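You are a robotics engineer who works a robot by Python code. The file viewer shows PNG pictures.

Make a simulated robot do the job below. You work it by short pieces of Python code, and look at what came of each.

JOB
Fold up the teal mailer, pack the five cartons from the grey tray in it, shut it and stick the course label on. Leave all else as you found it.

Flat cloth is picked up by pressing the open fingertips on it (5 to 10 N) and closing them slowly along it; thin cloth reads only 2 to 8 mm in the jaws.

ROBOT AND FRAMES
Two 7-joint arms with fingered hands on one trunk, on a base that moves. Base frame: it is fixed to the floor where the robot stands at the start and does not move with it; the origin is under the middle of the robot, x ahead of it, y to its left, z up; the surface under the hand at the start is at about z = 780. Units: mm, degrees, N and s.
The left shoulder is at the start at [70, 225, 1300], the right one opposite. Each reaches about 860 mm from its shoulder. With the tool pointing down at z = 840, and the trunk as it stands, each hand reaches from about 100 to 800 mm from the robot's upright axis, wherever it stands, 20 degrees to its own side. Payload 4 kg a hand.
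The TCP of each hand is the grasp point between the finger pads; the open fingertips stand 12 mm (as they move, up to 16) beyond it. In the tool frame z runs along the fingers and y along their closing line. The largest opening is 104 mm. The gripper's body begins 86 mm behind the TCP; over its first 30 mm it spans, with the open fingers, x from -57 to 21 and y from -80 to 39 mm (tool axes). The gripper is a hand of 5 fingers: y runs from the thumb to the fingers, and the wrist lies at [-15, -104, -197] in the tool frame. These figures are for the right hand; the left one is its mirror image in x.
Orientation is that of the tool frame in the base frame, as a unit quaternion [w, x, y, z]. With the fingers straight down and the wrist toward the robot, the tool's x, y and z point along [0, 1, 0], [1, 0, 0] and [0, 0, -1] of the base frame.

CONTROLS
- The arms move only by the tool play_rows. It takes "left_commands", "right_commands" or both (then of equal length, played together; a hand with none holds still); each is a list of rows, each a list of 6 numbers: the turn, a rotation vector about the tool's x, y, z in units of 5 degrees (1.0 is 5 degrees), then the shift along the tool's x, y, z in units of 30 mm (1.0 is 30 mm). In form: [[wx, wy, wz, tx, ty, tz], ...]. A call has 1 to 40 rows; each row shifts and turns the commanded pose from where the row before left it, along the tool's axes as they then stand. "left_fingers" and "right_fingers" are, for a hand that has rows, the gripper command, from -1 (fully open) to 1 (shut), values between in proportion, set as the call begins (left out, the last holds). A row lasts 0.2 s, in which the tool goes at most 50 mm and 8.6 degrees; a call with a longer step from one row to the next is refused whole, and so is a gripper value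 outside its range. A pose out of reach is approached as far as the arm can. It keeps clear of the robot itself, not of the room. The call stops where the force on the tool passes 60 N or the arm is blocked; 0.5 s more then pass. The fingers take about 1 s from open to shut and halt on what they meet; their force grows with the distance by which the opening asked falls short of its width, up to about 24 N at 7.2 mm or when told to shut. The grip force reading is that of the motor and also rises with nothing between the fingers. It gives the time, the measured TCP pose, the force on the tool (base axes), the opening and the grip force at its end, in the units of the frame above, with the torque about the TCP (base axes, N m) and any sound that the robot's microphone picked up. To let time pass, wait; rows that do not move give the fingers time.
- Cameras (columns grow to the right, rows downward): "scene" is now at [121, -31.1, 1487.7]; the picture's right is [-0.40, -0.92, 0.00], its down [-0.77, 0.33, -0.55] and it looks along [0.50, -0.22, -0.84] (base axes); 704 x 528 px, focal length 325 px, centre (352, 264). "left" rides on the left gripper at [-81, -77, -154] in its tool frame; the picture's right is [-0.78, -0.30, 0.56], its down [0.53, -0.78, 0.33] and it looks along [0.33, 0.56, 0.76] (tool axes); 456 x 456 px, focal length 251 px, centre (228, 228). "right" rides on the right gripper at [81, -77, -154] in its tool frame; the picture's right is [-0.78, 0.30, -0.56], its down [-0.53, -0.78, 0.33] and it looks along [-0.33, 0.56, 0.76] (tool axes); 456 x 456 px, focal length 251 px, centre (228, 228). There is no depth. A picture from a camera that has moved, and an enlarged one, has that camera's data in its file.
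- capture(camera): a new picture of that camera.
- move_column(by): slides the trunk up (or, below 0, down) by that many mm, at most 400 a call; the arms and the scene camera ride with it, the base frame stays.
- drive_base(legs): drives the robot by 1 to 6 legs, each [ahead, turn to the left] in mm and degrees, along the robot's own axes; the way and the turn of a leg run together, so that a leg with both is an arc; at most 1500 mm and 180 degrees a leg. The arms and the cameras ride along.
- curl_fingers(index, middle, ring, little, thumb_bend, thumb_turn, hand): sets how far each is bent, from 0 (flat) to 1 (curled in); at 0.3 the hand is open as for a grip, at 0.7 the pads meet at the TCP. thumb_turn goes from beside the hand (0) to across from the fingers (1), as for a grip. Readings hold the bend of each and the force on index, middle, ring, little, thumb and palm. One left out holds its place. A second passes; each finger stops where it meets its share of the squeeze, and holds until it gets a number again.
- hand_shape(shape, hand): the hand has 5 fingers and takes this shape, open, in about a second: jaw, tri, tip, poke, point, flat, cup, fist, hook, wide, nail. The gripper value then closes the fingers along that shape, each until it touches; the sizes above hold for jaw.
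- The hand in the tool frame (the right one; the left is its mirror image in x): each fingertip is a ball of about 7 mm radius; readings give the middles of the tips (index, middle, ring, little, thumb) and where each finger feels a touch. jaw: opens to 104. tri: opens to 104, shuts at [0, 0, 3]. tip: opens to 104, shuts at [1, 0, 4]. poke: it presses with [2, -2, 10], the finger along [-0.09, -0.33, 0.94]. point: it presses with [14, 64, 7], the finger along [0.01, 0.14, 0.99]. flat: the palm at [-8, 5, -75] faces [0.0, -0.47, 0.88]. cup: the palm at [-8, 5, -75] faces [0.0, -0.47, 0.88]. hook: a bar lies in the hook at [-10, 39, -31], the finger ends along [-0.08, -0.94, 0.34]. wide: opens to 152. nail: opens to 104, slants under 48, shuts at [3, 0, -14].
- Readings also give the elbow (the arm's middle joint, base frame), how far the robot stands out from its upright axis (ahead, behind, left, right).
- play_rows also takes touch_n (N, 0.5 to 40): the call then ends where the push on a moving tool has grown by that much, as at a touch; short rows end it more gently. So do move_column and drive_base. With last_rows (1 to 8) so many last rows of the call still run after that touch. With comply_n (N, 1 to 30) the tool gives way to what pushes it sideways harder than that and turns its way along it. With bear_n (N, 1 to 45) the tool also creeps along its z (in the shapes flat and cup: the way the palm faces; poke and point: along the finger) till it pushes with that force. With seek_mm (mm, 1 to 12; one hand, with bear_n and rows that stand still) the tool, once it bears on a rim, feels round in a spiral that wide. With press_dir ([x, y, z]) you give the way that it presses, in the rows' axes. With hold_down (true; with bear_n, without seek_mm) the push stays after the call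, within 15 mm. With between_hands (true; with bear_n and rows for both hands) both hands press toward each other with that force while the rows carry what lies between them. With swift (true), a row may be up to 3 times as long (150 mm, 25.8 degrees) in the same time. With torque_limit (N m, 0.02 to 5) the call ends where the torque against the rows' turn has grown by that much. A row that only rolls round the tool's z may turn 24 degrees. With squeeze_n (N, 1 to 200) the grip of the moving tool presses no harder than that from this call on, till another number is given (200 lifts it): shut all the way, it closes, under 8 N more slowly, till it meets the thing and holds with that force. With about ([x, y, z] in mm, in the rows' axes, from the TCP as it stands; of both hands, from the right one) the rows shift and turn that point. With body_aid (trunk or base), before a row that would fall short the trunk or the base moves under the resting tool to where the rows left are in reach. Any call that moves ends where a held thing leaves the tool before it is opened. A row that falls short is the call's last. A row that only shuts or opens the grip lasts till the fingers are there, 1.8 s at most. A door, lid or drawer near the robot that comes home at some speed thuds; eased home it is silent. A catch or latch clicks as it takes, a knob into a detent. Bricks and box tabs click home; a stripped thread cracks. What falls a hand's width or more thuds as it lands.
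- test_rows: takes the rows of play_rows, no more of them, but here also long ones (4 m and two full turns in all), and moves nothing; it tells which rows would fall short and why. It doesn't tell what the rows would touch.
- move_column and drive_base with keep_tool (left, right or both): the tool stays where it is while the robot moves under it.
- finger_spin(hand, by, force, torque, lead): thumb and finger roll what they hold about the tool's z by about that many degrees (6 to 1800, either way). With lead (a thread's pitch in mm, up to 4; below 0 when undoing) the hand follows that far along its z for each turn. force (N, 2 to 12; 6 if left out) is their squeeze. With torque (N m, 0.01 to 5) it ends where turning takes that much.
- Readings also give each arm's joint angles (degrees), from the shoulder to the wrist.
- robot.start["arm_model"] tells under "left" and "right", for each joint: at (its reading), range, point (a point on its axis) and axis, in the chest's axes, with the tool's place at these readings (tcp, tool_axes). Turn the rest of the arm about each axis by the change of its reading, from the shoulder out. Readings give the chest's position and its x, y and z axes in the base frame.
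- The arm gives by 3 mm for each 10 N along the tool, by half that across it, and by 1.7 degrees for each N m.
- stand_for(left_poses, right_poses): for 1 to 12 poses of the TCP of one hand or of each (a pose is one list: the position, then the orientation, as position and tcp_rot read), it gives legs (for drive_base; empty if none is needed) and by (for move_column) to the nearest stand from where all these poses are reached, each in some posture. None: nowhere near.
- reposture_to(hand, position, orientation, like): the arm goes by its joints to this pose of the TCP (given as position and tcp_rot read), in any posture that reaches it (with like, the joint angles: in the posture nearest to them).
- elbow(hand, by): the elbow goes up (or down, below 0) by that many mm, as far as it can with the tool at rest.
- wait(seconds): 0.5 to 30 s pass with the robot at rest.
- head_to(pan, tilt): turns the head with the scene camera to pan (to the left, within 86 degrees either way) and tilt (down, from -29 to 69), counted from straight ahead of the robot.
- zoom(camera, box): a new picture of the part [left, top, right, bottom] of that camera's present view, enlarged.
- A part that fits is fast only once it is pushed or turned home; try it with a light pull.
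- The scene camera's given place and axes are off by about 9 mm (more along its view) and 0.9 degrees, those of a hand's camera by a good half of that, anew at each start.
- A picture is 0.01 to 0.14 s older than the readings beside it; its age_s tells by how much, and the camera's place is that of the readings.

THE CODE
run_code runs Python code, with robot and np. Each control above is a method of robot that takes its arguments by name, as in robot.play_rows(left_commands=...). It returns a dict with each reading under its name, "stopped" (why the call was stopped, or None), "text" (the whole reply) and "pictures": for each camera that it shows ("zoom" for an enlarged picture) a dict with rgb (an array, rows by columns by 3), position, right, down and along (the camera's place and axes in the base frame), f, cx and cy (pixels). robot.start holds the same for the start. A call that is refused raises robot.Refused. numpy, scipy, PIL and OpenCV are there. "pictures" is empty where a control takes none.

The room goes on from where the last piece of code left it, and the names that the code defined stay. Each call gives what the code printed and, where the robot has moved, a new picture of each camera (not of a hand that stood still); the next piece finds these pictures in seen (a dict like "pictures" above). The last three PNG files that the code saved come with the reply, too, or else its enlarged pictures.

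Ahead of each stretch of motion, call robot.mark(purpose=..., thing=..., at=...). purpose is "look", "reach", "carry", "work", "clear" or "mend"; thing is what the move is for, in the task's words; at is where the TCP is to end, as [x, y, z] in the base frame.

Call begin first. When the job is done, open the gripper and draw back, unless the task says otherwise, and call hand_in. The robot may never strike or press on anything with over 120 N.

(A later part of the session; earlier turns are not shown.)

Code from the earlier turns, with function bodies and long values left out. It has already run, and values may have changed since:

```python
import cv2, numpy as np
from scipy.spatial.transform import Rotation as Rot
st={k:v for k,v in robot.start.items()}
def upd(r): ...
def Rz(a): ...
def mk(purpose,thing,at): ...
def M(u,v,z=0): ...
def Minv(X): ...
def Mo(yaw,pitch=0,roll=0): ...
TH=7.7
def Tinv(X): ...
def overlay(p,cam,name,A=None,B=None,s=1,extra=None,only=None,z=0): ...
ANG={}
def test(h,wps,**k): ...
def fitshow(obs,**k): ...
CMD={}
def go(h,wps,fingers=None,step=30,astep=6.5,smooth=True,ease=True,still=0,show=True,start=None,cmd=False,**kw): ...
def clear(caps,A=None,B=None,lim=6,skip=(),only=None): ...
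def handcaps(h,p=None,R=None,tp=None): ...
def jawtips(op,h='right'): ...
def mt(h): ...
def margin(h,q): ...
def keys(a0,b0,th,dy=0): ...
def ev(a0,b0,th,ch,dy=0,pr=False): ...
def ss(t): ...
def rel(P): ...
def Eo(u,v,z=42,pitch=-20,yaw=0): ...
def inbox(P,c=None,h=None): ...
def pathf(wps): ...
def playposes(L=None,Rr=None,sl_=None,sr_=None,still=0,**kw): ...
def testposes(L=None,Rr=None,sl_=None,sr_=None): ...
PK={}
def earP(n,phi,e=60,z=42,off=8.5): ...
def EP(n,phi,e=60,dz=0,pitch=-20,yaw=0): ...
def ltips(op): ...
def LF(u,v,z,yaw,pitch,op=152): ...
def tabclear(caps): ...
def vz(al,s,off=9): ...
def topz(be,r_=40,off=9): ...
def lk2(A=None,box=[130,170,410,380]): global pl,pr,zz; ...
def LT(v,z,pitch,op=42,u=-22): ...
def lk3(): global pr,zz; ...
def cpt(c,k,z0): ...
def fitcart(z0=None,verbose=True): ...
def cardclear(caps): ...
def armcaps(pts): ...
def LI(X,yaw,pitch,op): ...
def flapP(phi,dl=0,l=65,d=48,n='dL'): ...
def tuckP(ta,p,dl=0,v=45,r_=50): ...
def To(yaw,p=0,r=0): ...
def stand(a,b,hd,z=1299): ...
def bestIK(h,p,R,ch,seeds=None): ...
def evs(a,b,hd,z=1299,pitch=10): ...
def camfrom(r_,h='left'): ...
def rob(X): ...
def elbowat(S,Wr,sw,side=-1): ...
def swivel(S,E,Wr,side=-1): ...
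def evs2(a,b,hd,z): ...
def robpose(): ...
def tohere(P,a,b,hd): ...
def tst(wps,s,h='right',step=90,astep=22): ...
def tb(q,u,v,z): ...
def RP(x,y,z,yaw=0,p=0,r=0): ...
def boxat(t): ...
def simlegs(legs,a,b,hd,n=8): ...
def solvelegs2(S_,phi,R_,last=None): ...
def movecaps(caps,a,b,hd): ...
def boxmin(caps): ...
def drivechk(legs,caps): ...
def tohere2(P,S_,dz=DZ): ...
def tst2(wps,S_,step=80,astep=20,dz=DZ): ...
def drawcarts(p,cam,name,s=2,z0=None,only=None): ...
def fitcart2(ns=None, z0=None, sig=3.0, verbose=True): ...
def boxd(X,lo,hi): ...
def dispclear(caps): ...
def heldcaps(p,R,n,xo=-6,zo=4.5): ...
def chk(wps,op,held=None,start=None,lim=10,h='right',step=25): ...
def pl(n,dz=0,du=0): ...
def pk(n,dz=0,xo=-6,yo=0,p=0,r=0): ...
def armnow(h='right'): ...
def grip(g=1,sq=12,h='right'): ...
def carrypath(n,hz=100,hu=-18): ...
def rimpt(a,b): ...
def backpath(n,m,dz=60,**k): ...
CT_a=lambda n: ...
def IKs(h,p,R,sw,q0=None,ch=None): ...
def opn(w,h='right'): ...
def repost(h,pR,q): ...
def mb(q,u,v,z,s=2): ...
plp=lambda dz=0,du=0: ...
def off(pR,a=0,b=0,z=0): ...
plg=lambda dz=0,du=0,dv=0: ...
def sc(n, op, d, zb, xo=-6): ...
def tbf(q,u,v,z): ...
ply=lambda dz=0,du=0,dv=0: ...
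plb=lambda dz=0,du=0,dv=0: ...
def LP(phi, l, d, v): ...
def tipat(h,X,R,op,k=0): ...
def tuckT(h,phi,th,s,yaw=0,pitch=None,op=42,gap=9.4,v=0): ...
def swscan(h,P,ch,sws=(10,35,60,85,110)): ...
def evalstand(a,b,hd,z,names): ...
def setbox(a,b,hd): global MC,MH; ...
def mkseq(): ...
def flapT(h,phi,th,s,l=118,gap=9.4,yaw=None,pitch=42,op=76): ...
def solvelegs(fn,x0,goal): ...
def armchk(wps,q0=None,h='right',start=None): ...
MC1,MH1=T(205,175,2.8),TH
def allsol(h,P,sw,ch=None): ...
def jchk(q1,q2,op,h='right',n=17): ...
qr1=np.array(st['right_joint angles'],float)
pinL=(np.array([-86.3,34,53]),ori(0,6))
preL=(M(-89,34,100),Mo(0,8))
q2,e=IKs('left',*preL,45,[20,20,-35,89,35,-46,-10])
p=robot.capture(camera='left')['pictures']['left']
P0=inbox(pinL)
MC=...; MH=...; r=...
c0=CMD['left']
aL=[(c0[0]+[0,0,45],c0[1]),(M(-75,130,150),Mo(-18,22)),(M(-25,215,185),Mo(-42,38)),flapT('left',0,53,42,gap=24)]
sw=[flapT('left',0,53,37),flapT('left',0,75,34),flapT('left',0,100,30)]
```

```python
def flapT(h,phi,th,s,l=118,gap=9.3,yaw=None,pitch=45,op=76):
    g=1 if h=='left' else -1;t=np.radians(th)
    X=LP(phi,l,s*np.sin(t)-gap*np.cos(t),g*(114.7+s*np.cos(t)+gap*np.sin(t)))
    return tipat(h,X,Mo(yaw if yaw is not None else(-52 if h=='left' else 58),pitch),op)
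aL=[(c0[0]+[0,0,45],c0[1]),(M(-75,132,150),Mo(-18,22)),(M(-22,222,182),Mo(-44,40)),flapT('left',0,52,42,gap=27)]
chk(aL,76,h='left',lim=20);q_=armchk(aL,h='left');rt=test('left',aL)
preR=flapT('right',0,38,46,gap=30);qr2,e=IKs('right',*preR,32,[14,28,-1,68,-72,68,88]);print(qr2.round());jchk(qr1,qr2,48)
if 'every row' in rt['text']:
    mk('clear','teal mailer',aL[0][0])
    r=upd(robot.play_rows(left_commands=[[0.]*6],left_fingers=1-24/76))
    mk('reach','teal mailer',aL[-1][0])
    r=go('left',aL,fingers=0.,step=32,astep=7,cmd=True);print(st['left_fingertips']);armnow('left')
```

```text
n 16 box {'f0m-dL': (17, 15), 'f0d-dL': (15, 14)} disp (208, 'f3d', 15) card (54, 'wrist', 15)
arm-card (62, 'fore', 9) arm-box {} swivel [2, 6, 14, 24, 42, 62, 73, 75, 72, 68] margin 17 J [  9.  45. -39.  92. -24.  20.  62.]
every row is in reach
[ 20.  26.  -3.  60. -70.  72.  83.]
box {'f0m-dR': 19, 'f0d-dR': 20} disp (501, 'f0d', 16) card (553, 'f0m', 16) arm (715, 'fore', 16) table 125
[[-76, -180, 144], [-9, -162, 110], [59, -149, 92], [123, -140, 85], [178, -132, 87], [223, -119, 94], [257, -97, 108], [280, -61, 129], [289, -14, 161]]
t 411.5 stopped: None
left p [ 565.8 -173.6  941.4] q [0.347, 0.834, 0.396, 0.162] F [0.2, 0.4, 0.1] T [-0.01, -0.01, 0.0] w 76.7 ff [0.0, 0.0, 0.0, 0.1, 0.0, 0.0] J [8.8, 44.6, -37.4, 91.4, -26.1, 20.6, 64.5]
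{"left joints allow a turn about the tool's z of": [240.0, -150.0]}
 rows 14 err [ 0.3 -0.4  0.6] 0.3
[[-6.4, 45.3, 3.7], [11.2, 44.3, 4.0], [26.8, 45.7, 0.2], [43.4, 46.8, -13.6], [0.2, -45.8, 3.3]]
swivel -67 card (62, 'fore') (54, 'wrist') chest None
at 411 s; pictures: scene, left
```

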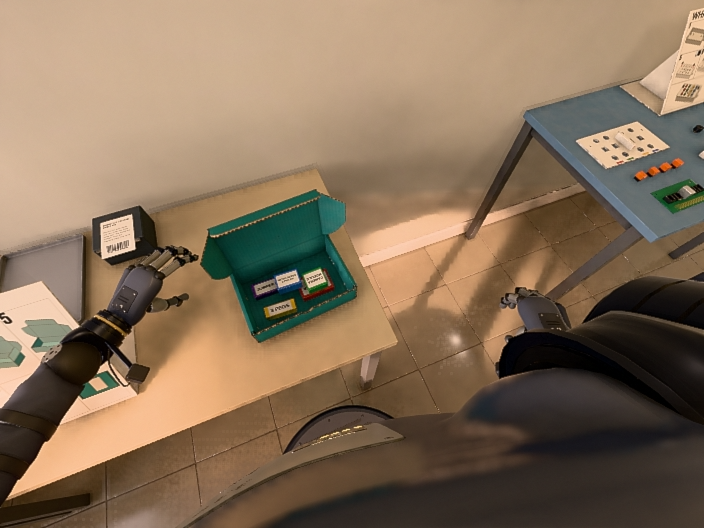

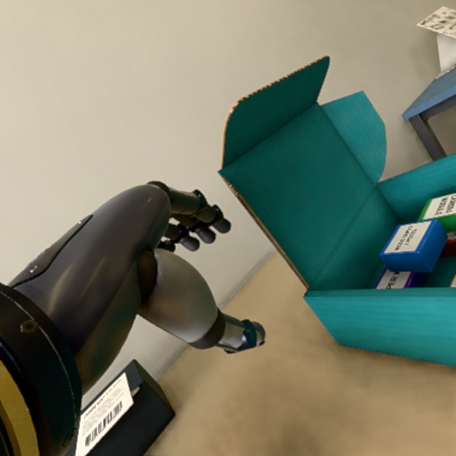

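```python
mk('reach','teal mailer',preR[0])
r=repost('right',preR,qr2)
pz=robot.zoom(camera='scene',box=[185,175,415,348])['pictures']['zoom'];PK['boxS15']=pz
ON=['base','F','B','lid','dL','dR','tuck','sL','sR']
overlay(pz,'scene','a.png',s=2,only=ON)
for h,n in(('left','b.png'),('right','c.png')):
    p=robot.capture(camera=h)['pictures'][h];PK['box%s15'%h[0].upper()]=p;p=dict(p);p['rgb']=(255*(p['rgb']/255.)**.7).astype(np.uint8);overlay(p,h,n,s=2,only=ON)
```

```text
t 415.5 stopped: None
right p [ 667.5 -553.9  941.6] q [0.064, 0.154, 0.911, 0.378] F [-0.1, 0.0, 1.4] T [0.01, -0.02, -0.07] w 48.0 ff [0.0, 0.1, 0.0, 0.1, 0.0, 0.0] J [19.9, 27.5, -6.3, 59.5, -66.6, 70.8, 82.3]
at 416 s; pictures: scene, right, a.png, b.png, c.png
```

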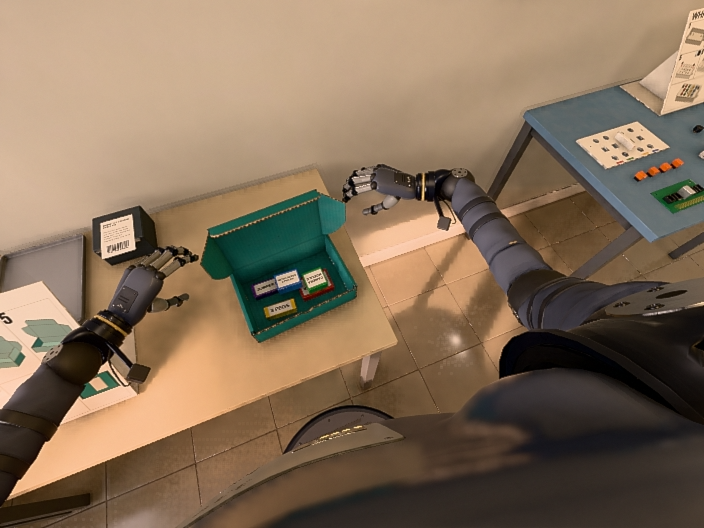

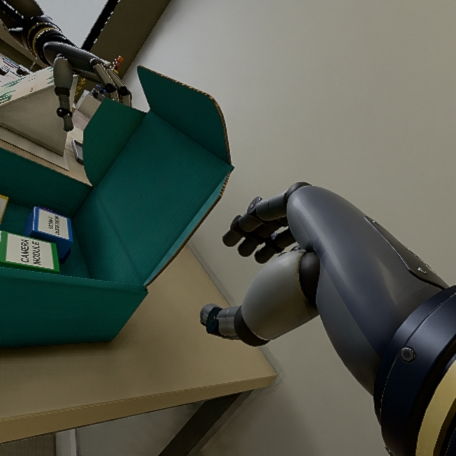

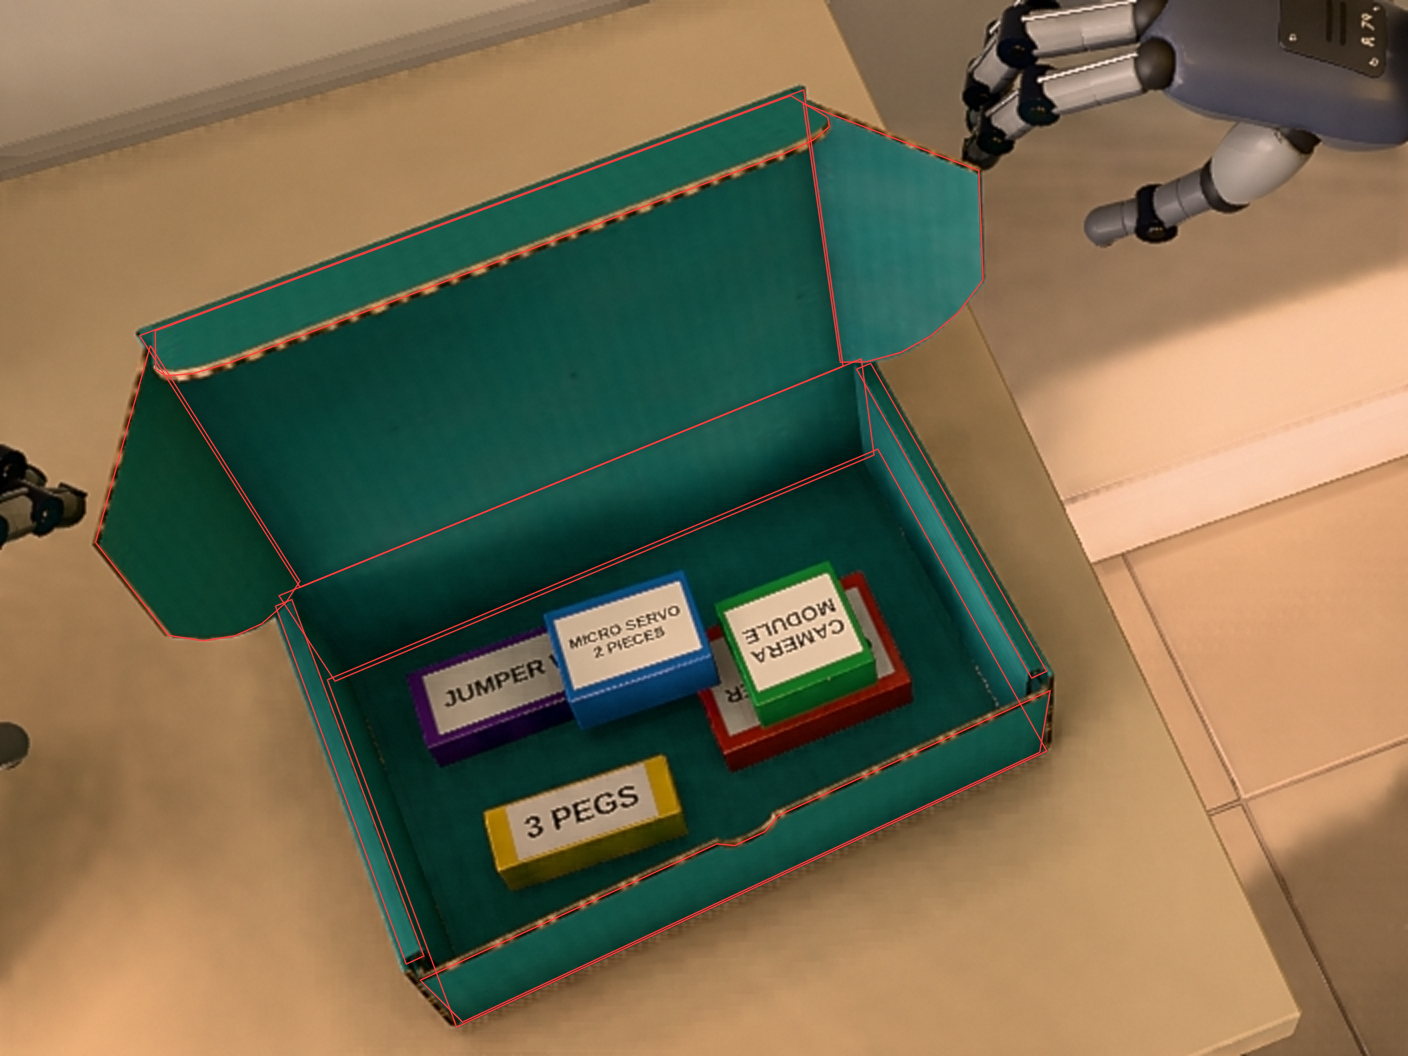

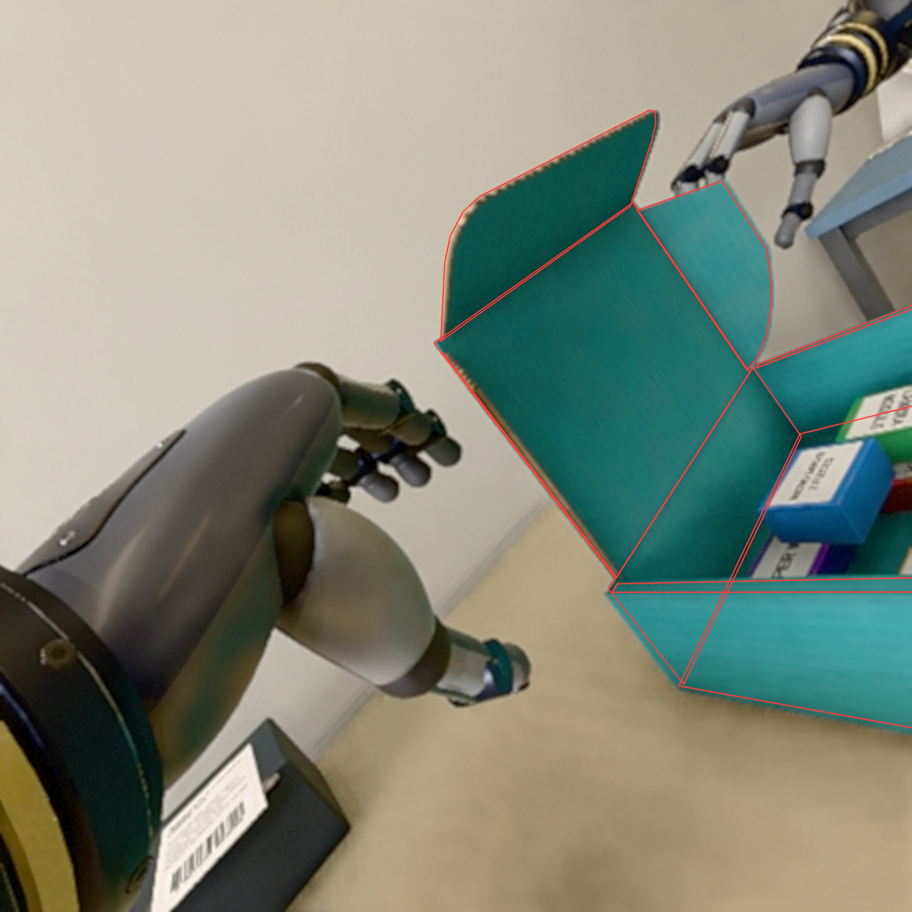

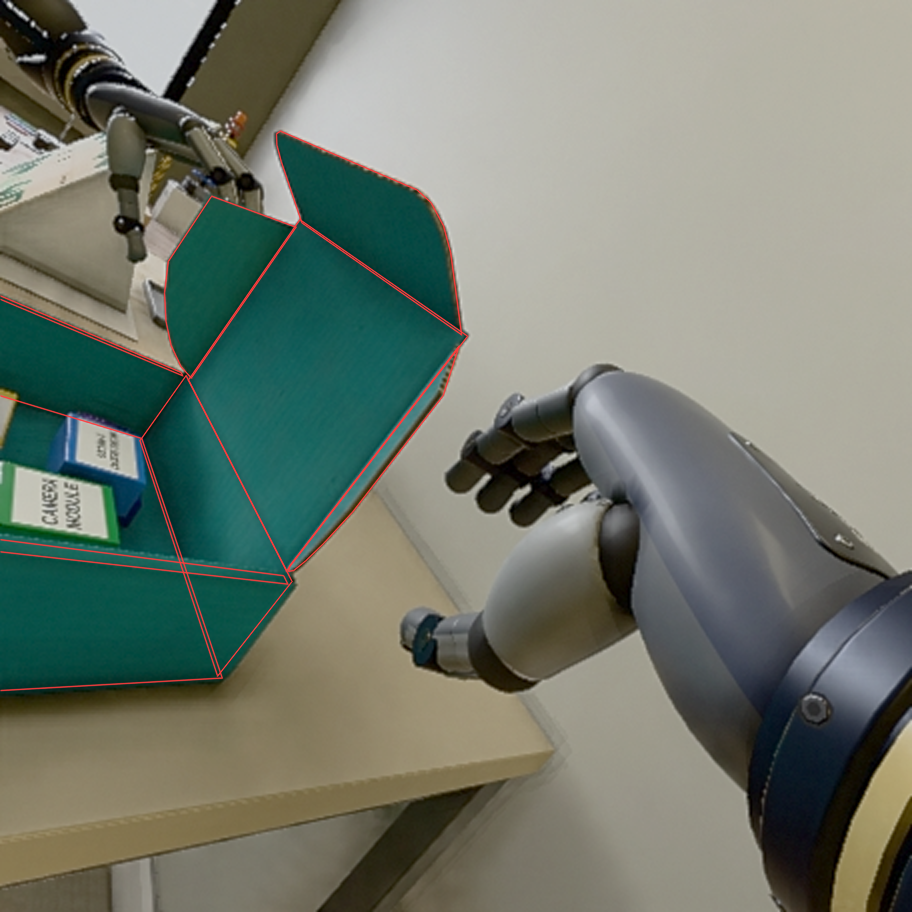

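```python
PHI0=ANG['lid']+ANG['B']-90;print(PHI0)
Ls=[flapT('left',PHI0,52,42,gap=g_) for g_ in(23,16)]+[flapT('left',PHI0,52,38,gap=12),flapT('left',PHI0,52,37)]+[flapT('left',PHI0,52+50*t,37-7*t) for t in np.linspace(0,1,8)[1:]]
Rs=[flapT('right',PHI0,38,44,gap=g_) for g_ in(24,15)]+[flapT('right',PHI0,38,40),flapT('right',PHI0,46,39)]+[flapT('right',PHI0,46+56*t,39-9*t) for t in np.linspace(0,1,8)[1:]]
testposes(Ls,Rs,CMD['left'],CMD['right'])
mk('work','teal mailer',Ls[-1][0])
r=playposes(Ls,Rs,still=1,right_fingers=1-76/52);print(r.get('left_touch'),r.get('right_touch'));mt('left');mt('right')
def look3(tag,A=None,box=[185,175,415,348],only=None,g=.7):
    pz=robot.zoom(camera='scene',box=box)['pictures']['zoom'];PK['boxS'+tag]=pz;p=dict(pz);p['rgb']=(255*(p['rgb']/255.)**g).astype(np.uint8)
    overlay(p,'scene','a.png',A=A,s=2,only=only or ON)
    for h,n in(('left','b.png'),('right','c.png')):
        p=robot.capture(camera=h)['pictures'][h];PK['box'+h[0].upper()+tag]=p;p=dict(p);p['rgb']=(255*(p['rgb']/255.)**g).astype(np.uint8);overlay(p,h,n,A=A,s=2,only=only or ON)
look3('16',dict(ANG,dL=102,dR=102))
```

```text
-1.609011425613943
left_commands 11 max step 6.9 deg 0.0
right_commands 11 max step 9.0 deg 0.0
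every row is in reach
left fingertips at the last pose, as now bent (base frame): [[587.0, -245.0, 970.0], [598.0, -232.0, 970.0], [606.0, -219.0, 973.0], [609.0, -200.0, 985.0], [540.0, -200.0, 907.0]]
right fingertips at the last pose, as now bent (base frame): [[636.0, -481.0, 961.0], [652.0, -488.0, 961.0], [666.0, -496.0, 964.0], [678.0, -507.0, 974.0], [626.0, -528.0, 916.0]]
left p [565.1, -218.2, 941.8] F [-0.1, 3.3, -1.1] T [-0.07, -0.01, 0.09] w 77.6 ff [3.3, 0.1, 0.1, 0.0, 0.0, 0.0] J [ 10.  42. -41.  95. -28.  14.  64.] err [1.  0.7 0.2] 0.5
right p [632.6, -510.4, 942.3] F [0.4, -2.6, -0.7] T [0.07, 0.02, -0.05] w 77.2 ff [3.0, 0.1, 0.1, 0.1, 0.0, 0.0] J [ 12.  26.  -6.  73. -70.  64.  87.] err [-0.2 -2.3  0.7] 0.2
t 418.4 stopped None heard None
[[-8.9, 48.2, 12.1], None, None, None, None] [[9.9, 48.1, 12.3], None, None, None, None]
left [[57.6, 117.7, 187.6], [71.0, 128.6, 187.4], [82.2, 139.7, 191.0], [89.7, 157.0, 201.5], [22.2, 171.9, 124.3]]
right [[55.1, -119.7, 188.4], [70.4, -128.1, 189.0], [82.4, -139.9, 190.6], [91.3, -154.6, 202.8], [26.1, -177.5, 124.5]]
at 418 s; pictures: scene, right, left, a.png, b.png, c.png
```

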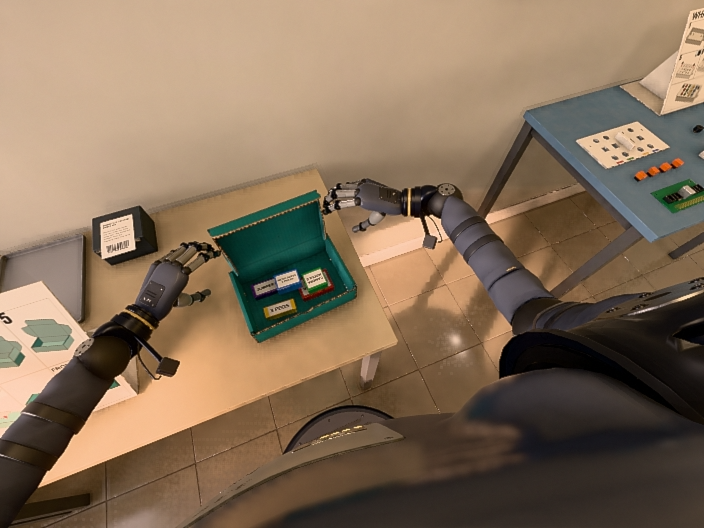

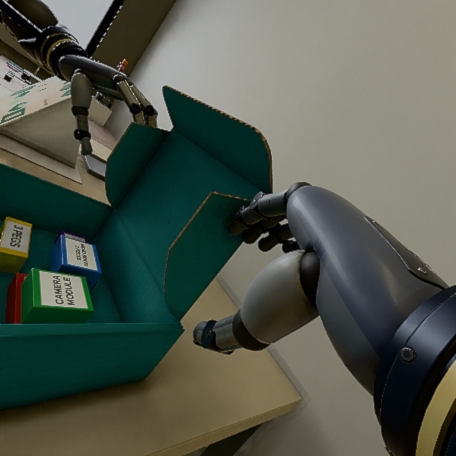

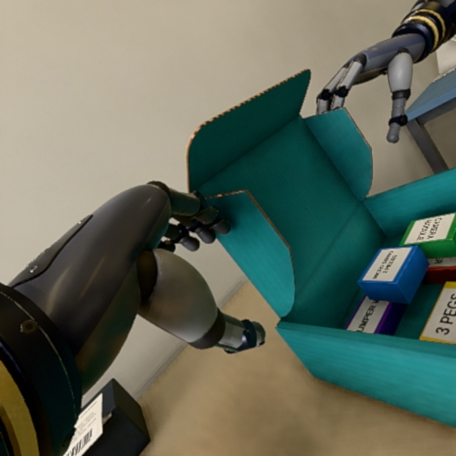

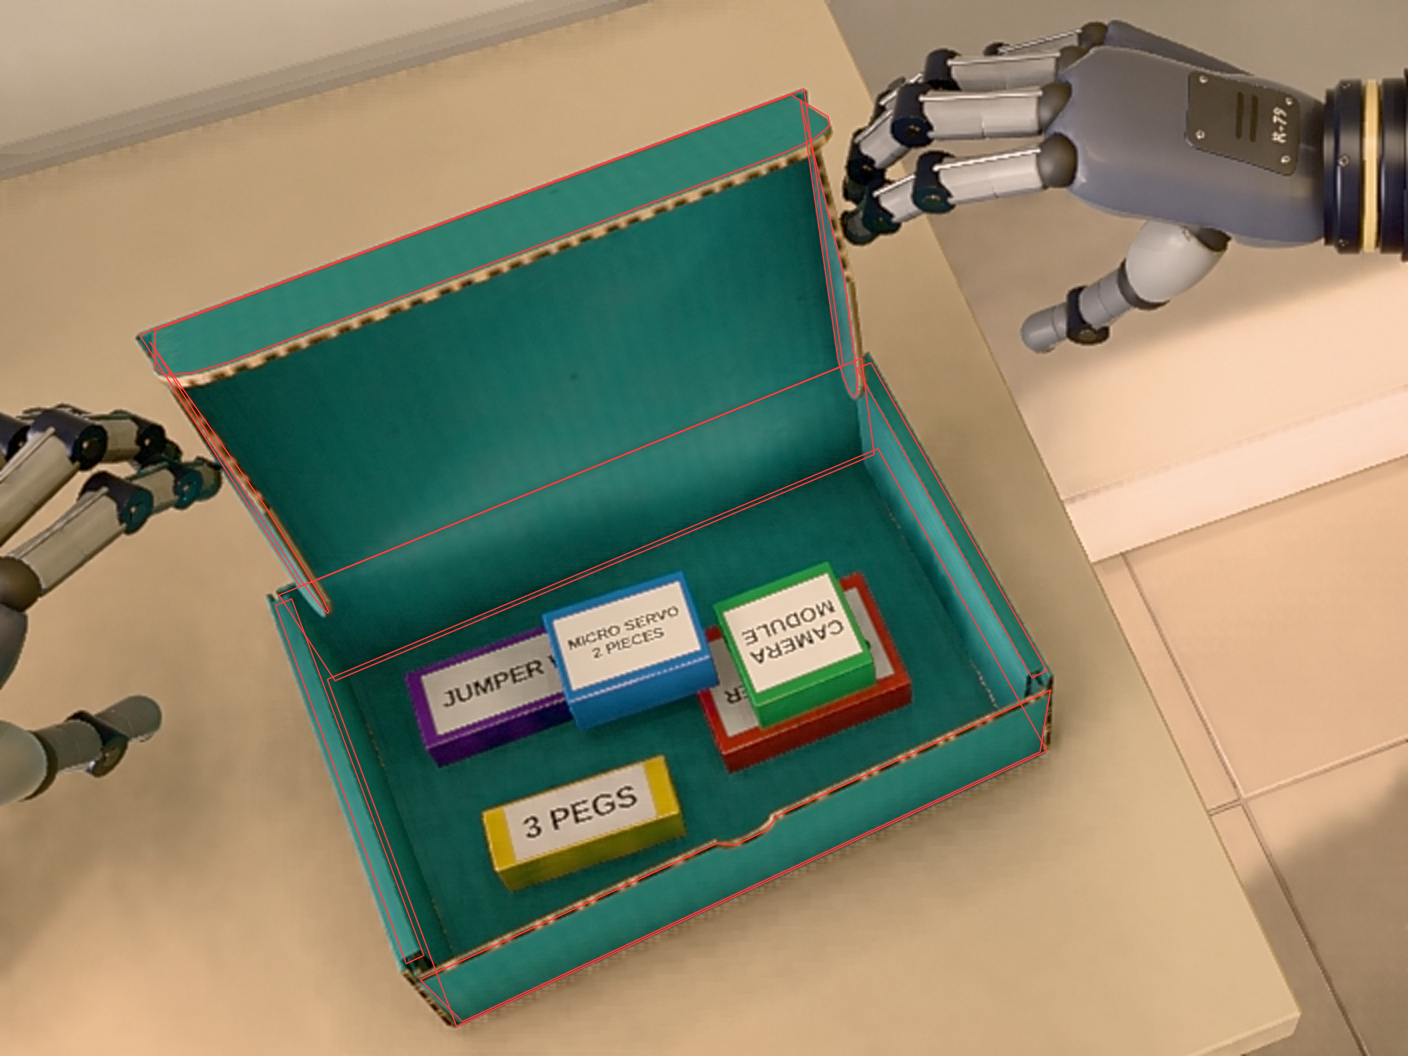

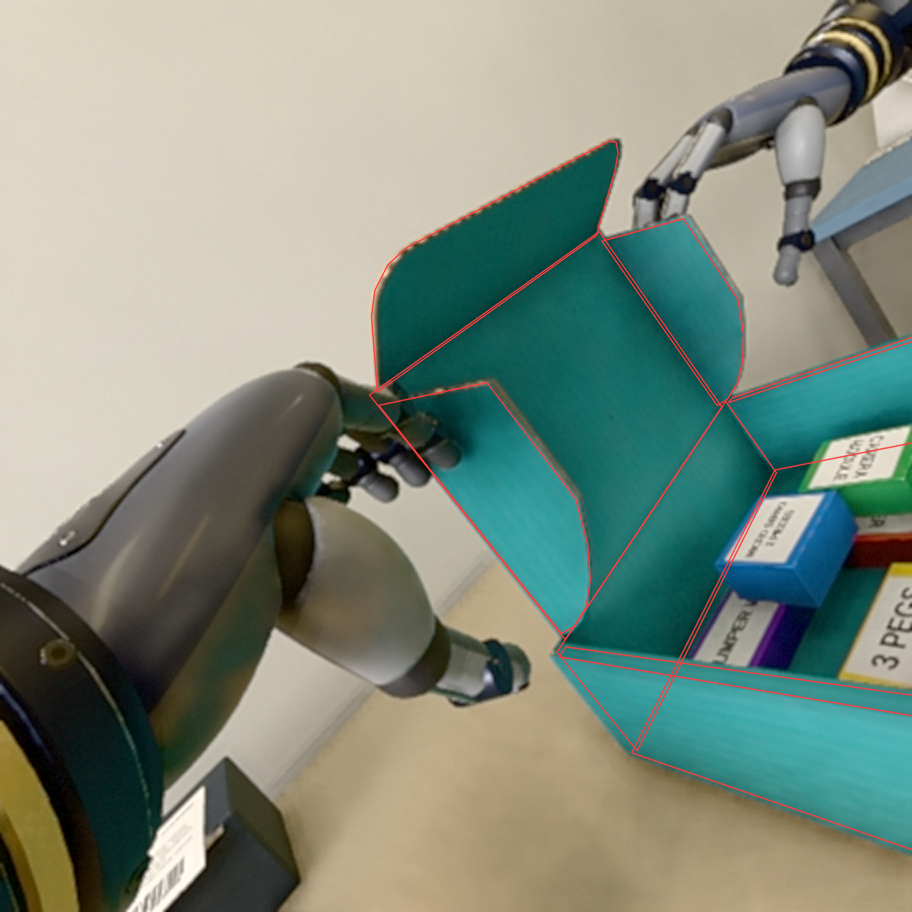

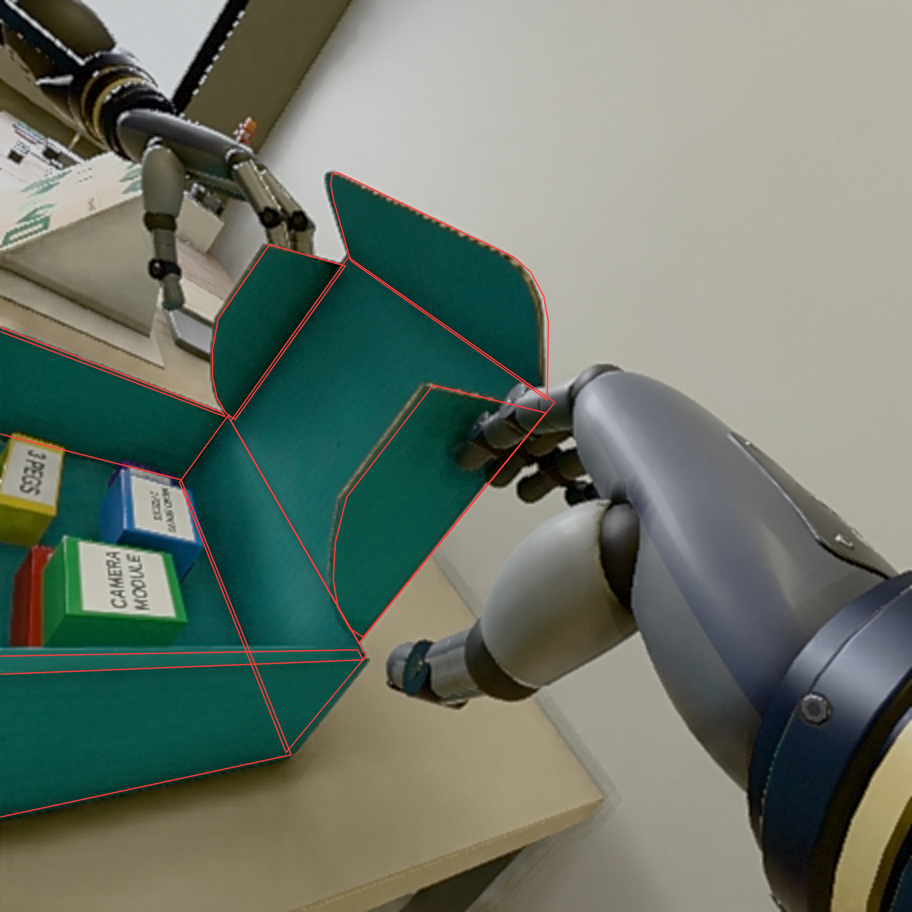

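```python
ph=[1,5,10,15,20,25,30,34]
Ls=[flapT('left',p_,102,30,l=118-3*min(1,p_/20)) for p_ in ph];Rs=[flapT('right',p_,102,30,l=118-3*min(1,p_/20)) for p_ in ph]
r=playposes(Ls,Rs,still=1);print(r.get('left_touch'),r.get('right_touch'))
look3('17',dict(ANG,dL=102,dR=102,lid=34-ANG['B']+90))
```

```text
left p [503.7, -234.0, 899.2] F [0.5, 0.5, -0.5] T [0.0, -0.01, -0.01] w 77.6 ff [0.0, 0.0, 0.0, 0.0, 0.0, 0.0] J [ -4.  38. -34.  96. -28.  18.  54.] err [ 0.4 -1.3 -1.5] 0.4
right p [573.2, -522.0, 900.6] F [-0.4, -0.2, 0.9] T [0.02, 0.0, -0.02] w 76.4 ff [0.0, 0.1, 0.8, 0.0, 0.0, 0.1] J [  2.  26.  -4.  77. -67.  64.  80.] err [ 1.1 -0.1 -0.1] 0.1
t 420.6 stopped None heard None
None [None, None, [-25.9, 46.9, 7.7], None, None]
at 421 s; pictures: scene, right, left, a.png, b.png, c.png
```

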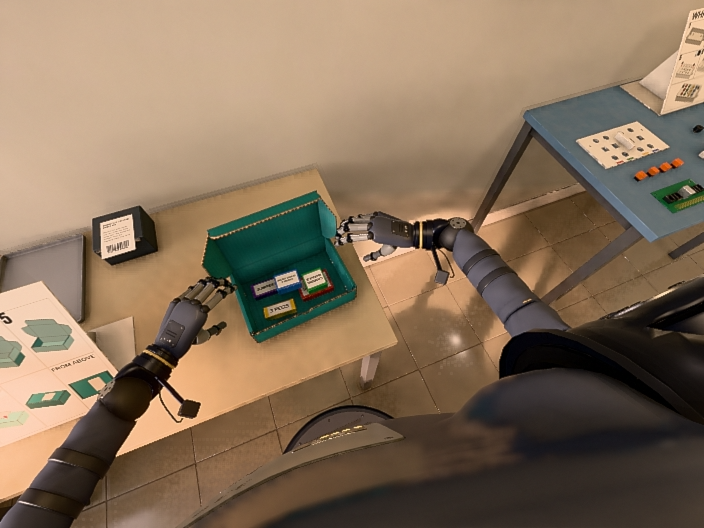

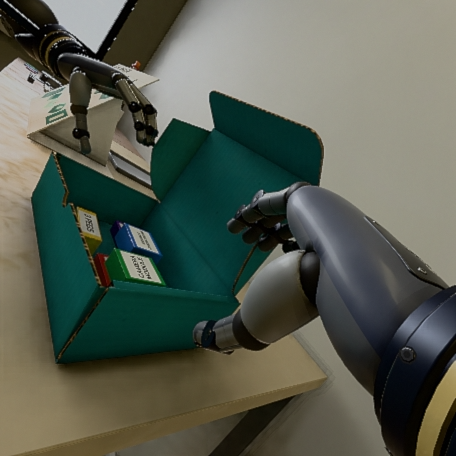

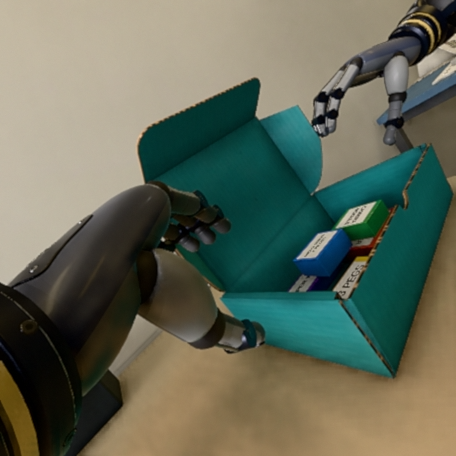

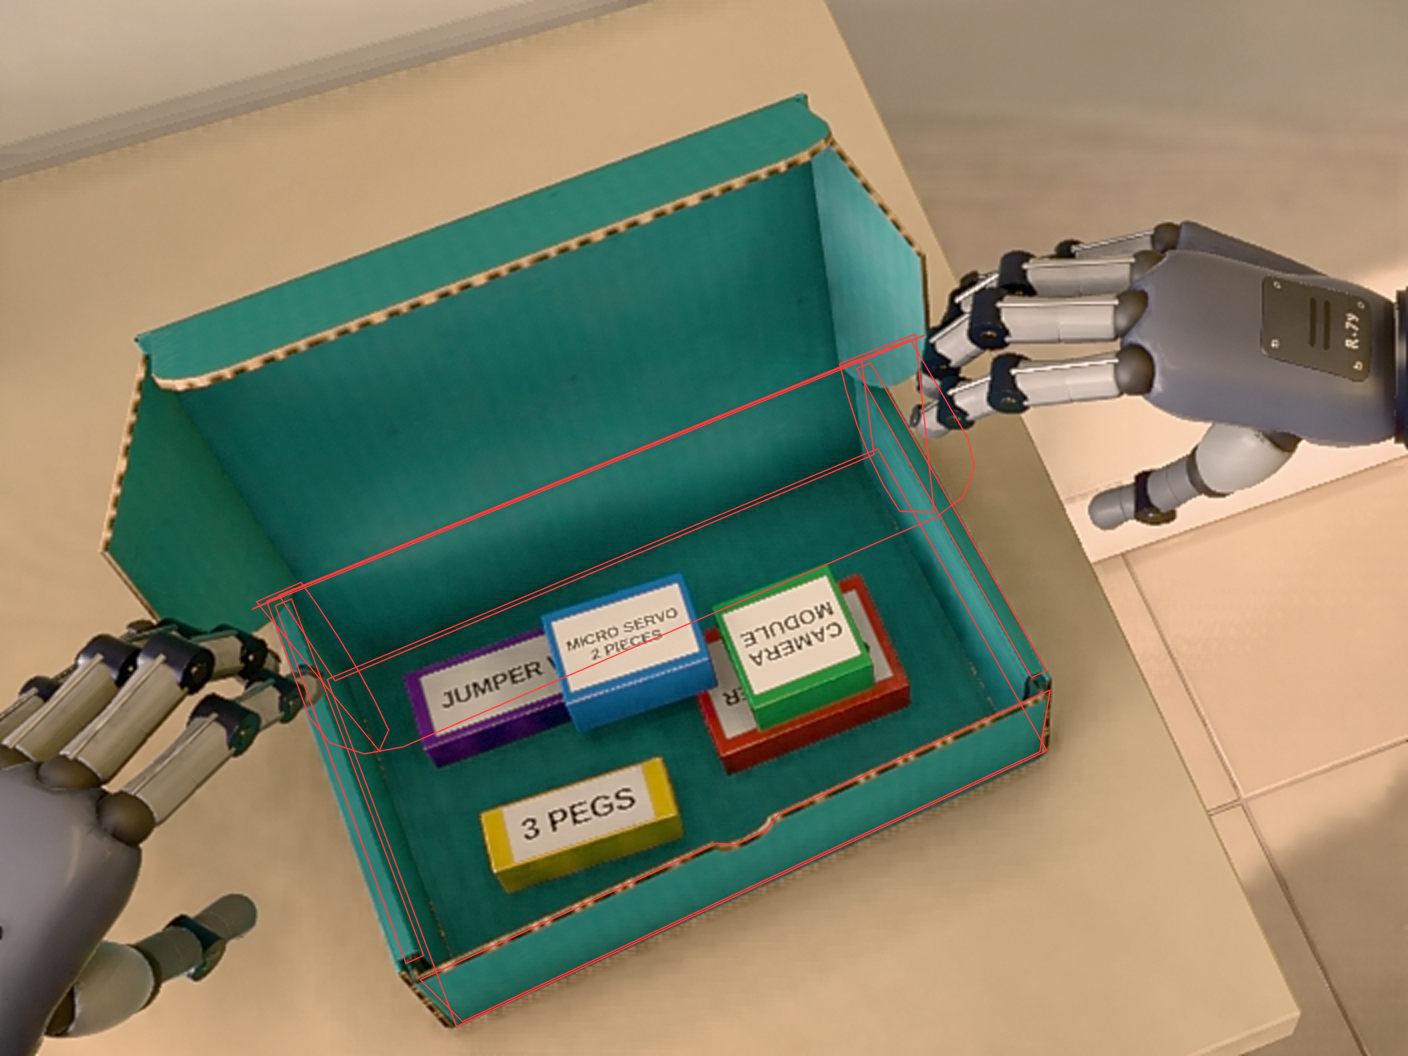

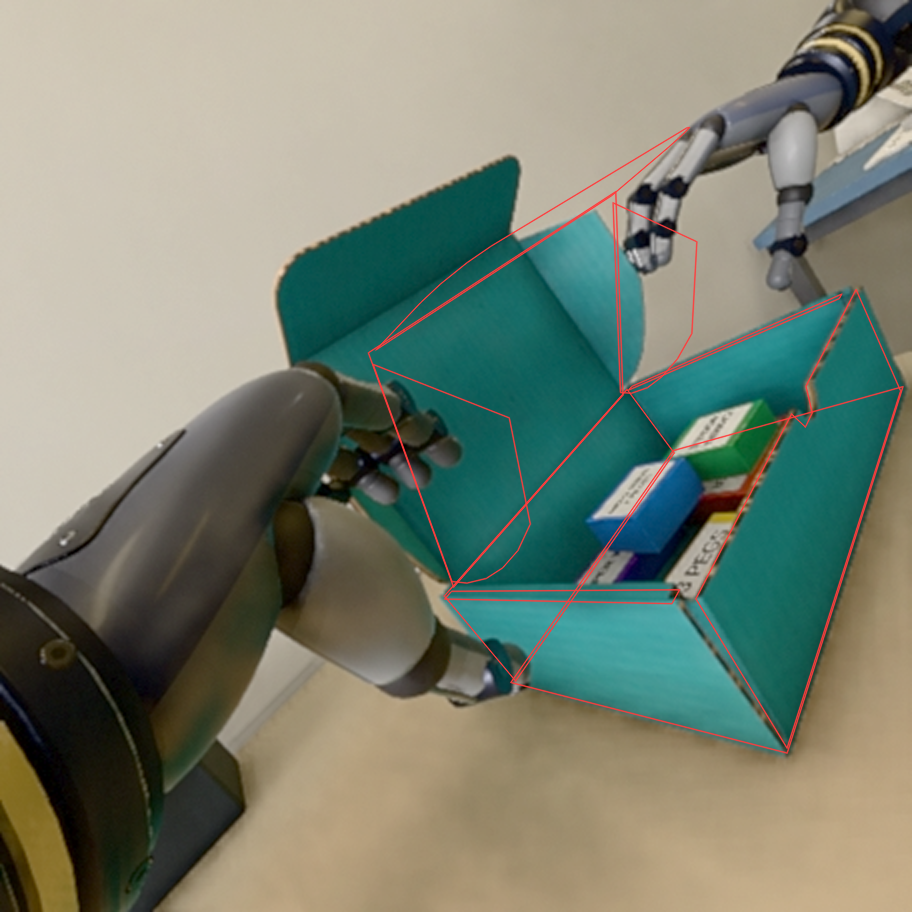

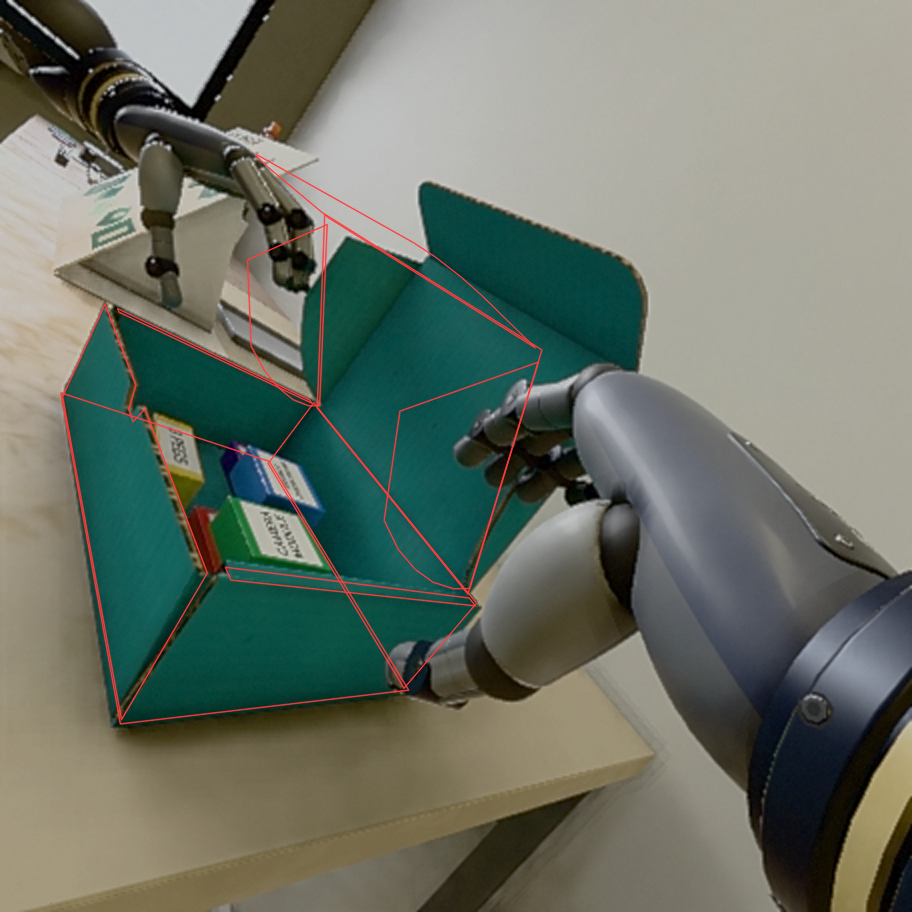

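```python
def lidR(phi):
    ax=Rz(MH)@np.array([0,1,0.]);return Rot.from_rotvec(-np.radians(phi)*ax).as_matrix()
def Cg(h,phi,th=101,s=30,l=127,gap=9.3,yaw=45,p0=0,r0=0,op=41,dv=0,dd=0):
    g=1 if h=='left' else -1;t=np.radians(th)
    X=LP(phi,l,s*np.sin(t)-gap*np.cos(t)+dd,g*(114.7+s*np.cos(t)+gap*np.sin(t)+dv))
    return tipat(h,X,lidR(phi)@Mo(-g*yaw,p0,-g*r0),op,4)
def lidco(X,phi):
    o=LP(phi,0,0,0);B_=np.stack([LP(phi,1,0,0)-o,LP(phi,0,1,0)-o,LP(phi,0,0,1)-o],1);return np.linalg.solve(B_,X-o)
print(Minv(LP(30,100,0,0)),Minv(LP(0,0,0,0)+lidR(30)@(LP(0,100,0,0)-LP(0,0,0,0))))
for yaw,p0,r0,op in((45,0,0,34),(45,0,0,37),(55,0,0,50),(55,0,10,50),(55,0,-10,50),(55,10,0,50),(55,10,10,50),(55,10,-10,50),(62,15,0,62),(62,15,-10,62),(62,25,-10,62)):
    P=Cg('right',0,yaw=yaw,p0=p0,r0=r0,op=op);tp=jawtips(op)
    A_=dict(ANG,dL=101,dR=101,lid=90-ANG['B'])
    print((yaw,p0,r0,op),'idx',lidco(P[0]+P[1]@tp[0],0).round(),'mid',lidco(P[0]+P[1]@tp[1],0).round(),'wrist',Minv(P[0]+P[1]@[-15,-104,-197]).round(),clear(handcaps('right',*P,tp),A=A_,lim=12))
```

```text
[ 34.1   0.  155.8] [ 34.1  -0.  155.8]
(45, 0, 0, 34) idx [126.   1. -80.] mid [126. -11. -91.] wrist [   8. -185.  396.] {'f0p-lid': 3, 'f0m-lid': -1, 'f0d-lid': -8, 'f1d-lid': 3, 'f0p-tuck': 3, 'f0m-tuck': 2, 'thenar-tuck': -4, 'thumb-tuck': 1, 'thumb-dR': -1}
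(45, 0, 0, 37) idx [126.  -1. -77.] mid [126. -13. -89.] wrist [   9. -184.  396.] {'f0p-lid': 5, 'f0m-lid': 1, 'f0d-lid': -7, 'f1d-lid': 5, 'f0p-tuck': 5, 'f0m-tuck': 4, 'thenar-tuck': -4, 'thumb-tuck': 1, 'thumb-dR': -1}
(55, 0, 0, 50) idx [126.  -1. -62.] mid [126. -15. -71.] wrist [  24. -185.  396.] {'f0p-lid': 1, 'f0m-lid': -2, 'f0d-lid': -7, 'f1d-lid': 7, 'f0p-tuck': 1, 'f0m-tuck': 0, 'f0d-tuck': 11, 'thenar-tuck': -6, 'thumb-tuck': -2, 'thumb-dR': -1}
(55, 0, 10, 50) idx [127.  -1. -62.] mid [124. -15. -71.] wrist [  53. -205.  390.] {'f0p-lid': 6, 'f0m-lid': 1, 'f0d-lid': -7, 'f1d-lid': 6, 'f0p-tuck': 6, 'f0m-tuck': 4, 'f0d-tuck': 11, 'thenar-tuck': 1, 'thumb-tuck': 3, 'thumb-dR': -1}
(55, 0, -10, 50) idx [125.  -1. -62.] mid [128. -15. -71.] wrist [  -4. -165.  395.] {'f0p-lid': -4, 'f0m-lid': -5, 'f0d-lid': -7, 'f1d-lid': 7, 'f0p-tuck': -4, 'f0m-tuck': -5, 'f0d-tuck': 11, 'thenar-tuck': -13, 'thumb-tuck': -7, 'thumb-dR': -2}
(55, 10, 0, 50) idx [137.  -1. -63.] mid [137. -15. -72.] wrist [   5. -213.  380.] {'f0p-lid': 10, 'f0m-lid': -4, 'f0d-lid': -8, 'f1d-lid': 6, 'f0p-tuck': 8, 'f0m-tuck': -4, 'f0d-tuck': -1, 'thenar-tuck': 0, 'thumb-tuck': 6, 'thumb-dR': -1}
(55, 10, 10, 50) idx [138.  -0. -63.] mid [135. -15. -71.] wrist [  34. -232.  375.] {'f0p-lid': 12, 'f0m-lid': -2, 'f0d-lid': -8, 'f1d-lid': 6, 'f0p-tuck': 12, 'f0m-tuck': -1, 'f0d-tuck': 0, 'thenar-tuck': 7, 'thumb-tuck': 10, 'thumb-dR': -1}
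(55, 10, -10, 50) idx [136.  -1. -63.] mid [139. -15. -72.] wrist [ -24. -193.  380.] {'f0p-lid': 7, 'f0m-lid': -7, 'f0d-lid': -7, 'f1m-lid': 11, 'f1d-lid': 6, 'f0p-tuck': 4, 'f0m-tuck': -7, 'f0d-tuck': -1, 'f1m-tuck': 11, 'thenar-tuck': -4, 'thumb-tuck': 3, 'palm-tuck': 12, 'thumb-dR': -1}
(62, 15, 0, 62) idx [146.   2. -50.] mid [145. -14. -57.] wrist [  12. -226.  372.] {'f0m-lid': -4, 'f0d-lid': -8, 'f1m-lid': 10, 'f1d-lid': 5, 'f0m-tuck': -4, 'f0d-tuck': -7, 'f1m-tuck': 10, 'f1d-tuck': 9, 'thenar-tuck': 2, 'thumb-tuck': 7, 'thumb-dR': -1}
(62, 15, -10, 62) idx [145.   1. -50.] mid [147. -14. -58.] wrist [ -18. -210.  372.] {'f0m-lid': -5, 'f0d-lid': -7, 'f1m-lid': 8, 'f1d-lid': 5, 'f0p-tuck': 8, 'f0m-tuck': -7, 'f0d-tuck': -8, 'f1m-tuck': 8, 'f1d-tuck': 7, 'thenar-tuck': -1, 'thumb-tuck': 5, 'thumb-dR': -1}
(62, 25, -10, 62) idx [157.   3. -54.] mid [160. -11. -62.] wrist [ -32. -235.  349.] {'f0m-lid': 9, 'f0d-lid': -5, 'f1d-lid': 3, 'f0m-tuck': 3, 'f0d-tuck': -8, 'f1d-tuck': 3, 'thenar-tuck': 9, 'thumb-dR': -1}
at 421 s; pictures: none, as the robot has not moved
```

```python
from scipy.optimize import brentq
def opfor(yaw,p0,r0,l=127): return brentq(lambda op:lidco((lambda P:P[0]+P[1]@jawtips(op)[0])(Cg('right',0,yaw=yaw,p0=p0,r0=r0,op=op,l=l)),0)[1]+9.3,5,104)
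for yaw,p0,r0,l in((45,0,20,125),(45,0,30,125),(45,5,25,122),(52,0,25,125),(52,6,25,120),(40,0,25,125),(40,8,25,120),(45,10,30,118)):
    op=opfor(yaw,p0,r0,l);P=Cg('right',0,yaw=yaw,p0=p0,r0=r0,op=op,l=l);tp=jawtips(op)
    A_=dict(ANG,dL=101,dR=101,lid=90-ANG['B'])
    P6=Cg('right',63,yaw=yaw,p0=p0,r0=r0,op=op,l=l)
    print((yaw,p0,r0,l,round(op)),'idx',lidco(P[0]+P[1]@tp[0],0).round(),'wrist',Minv(P[0]+P[1]@[-15,-104,-197]).round(),Minv(P6[0]+P6[1]@[-15,-104,-197]).round(),clear(handcaps('right',*P,tp),A=A_,lim=12))
```

```text
(45, 0, 20, 125, 49) idx [126.  -9. -69.] wrist [  60. -227.  377.] [-201. -227.  187.] {'f0d-lid': 1, 'thenar-tuck': 9, 'thumb-tuck': 10, 'thumb-dR': -1}
(45, 0, 30, 125, 48) idx [127.  -9. -70.] wrist [  82. -249.  360.] [-176. -249.  199.] {'f0d-lid': 1, 'f1d-lid': 12, 'thumb-dR': -1}
(45, 5, 25, 122, 49) idx [129.  -9. -70.] wrist [  61. -249.  359.] [-185. -249.  180.] {'f0d-lid': 1, 'thumb-dR': -1}
(52, 0, 25, 125, 59) idx [127.  -9. -57.] wrist [  89. -231.  369.] [-181. -231.  209.] {'f0d-lid': 1, 'thenar-lid': 12, 'thumb-lid': 11, 'thenar-tuck': 8, 'thumb-tuck': 9, 'thumb-dR': -1}
(52, 6, 25, 120, 59) idx [129.  -9. -57.] wrist [  78. -245.  356.] [-174. -245.  194.] {'f0m-lid': 11, 'f0d-lid': 1, 'thenar-tuck': 10, 'thumb-dR': -1}
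(40, 0, 25, 125, 43) idx [127.  -9. -77.] wrist [  59. -241.  369.] [-194. -241.  183.] {'f0d-lid': 1, 'f1d-lid': 11, 'thumb-dR': -1}
(40, 8, 25, 120, 44) idx [130.  -9. -77.] wrist [  41. -256.  352.] [-187. -256.  159.] {'f0d-lid': 1, 'f1d-lid': 12, 'thumb-dR': -1}
(45, 10, 30, 118, 50) idx [131.  -9. -70.] wrist [  63. -268.  338.] [-165. -268.  172.] {'f0d-lid': 1, 'thumb-dR': -1}
at 421 s; pictures: none, as the robot has not moved
```

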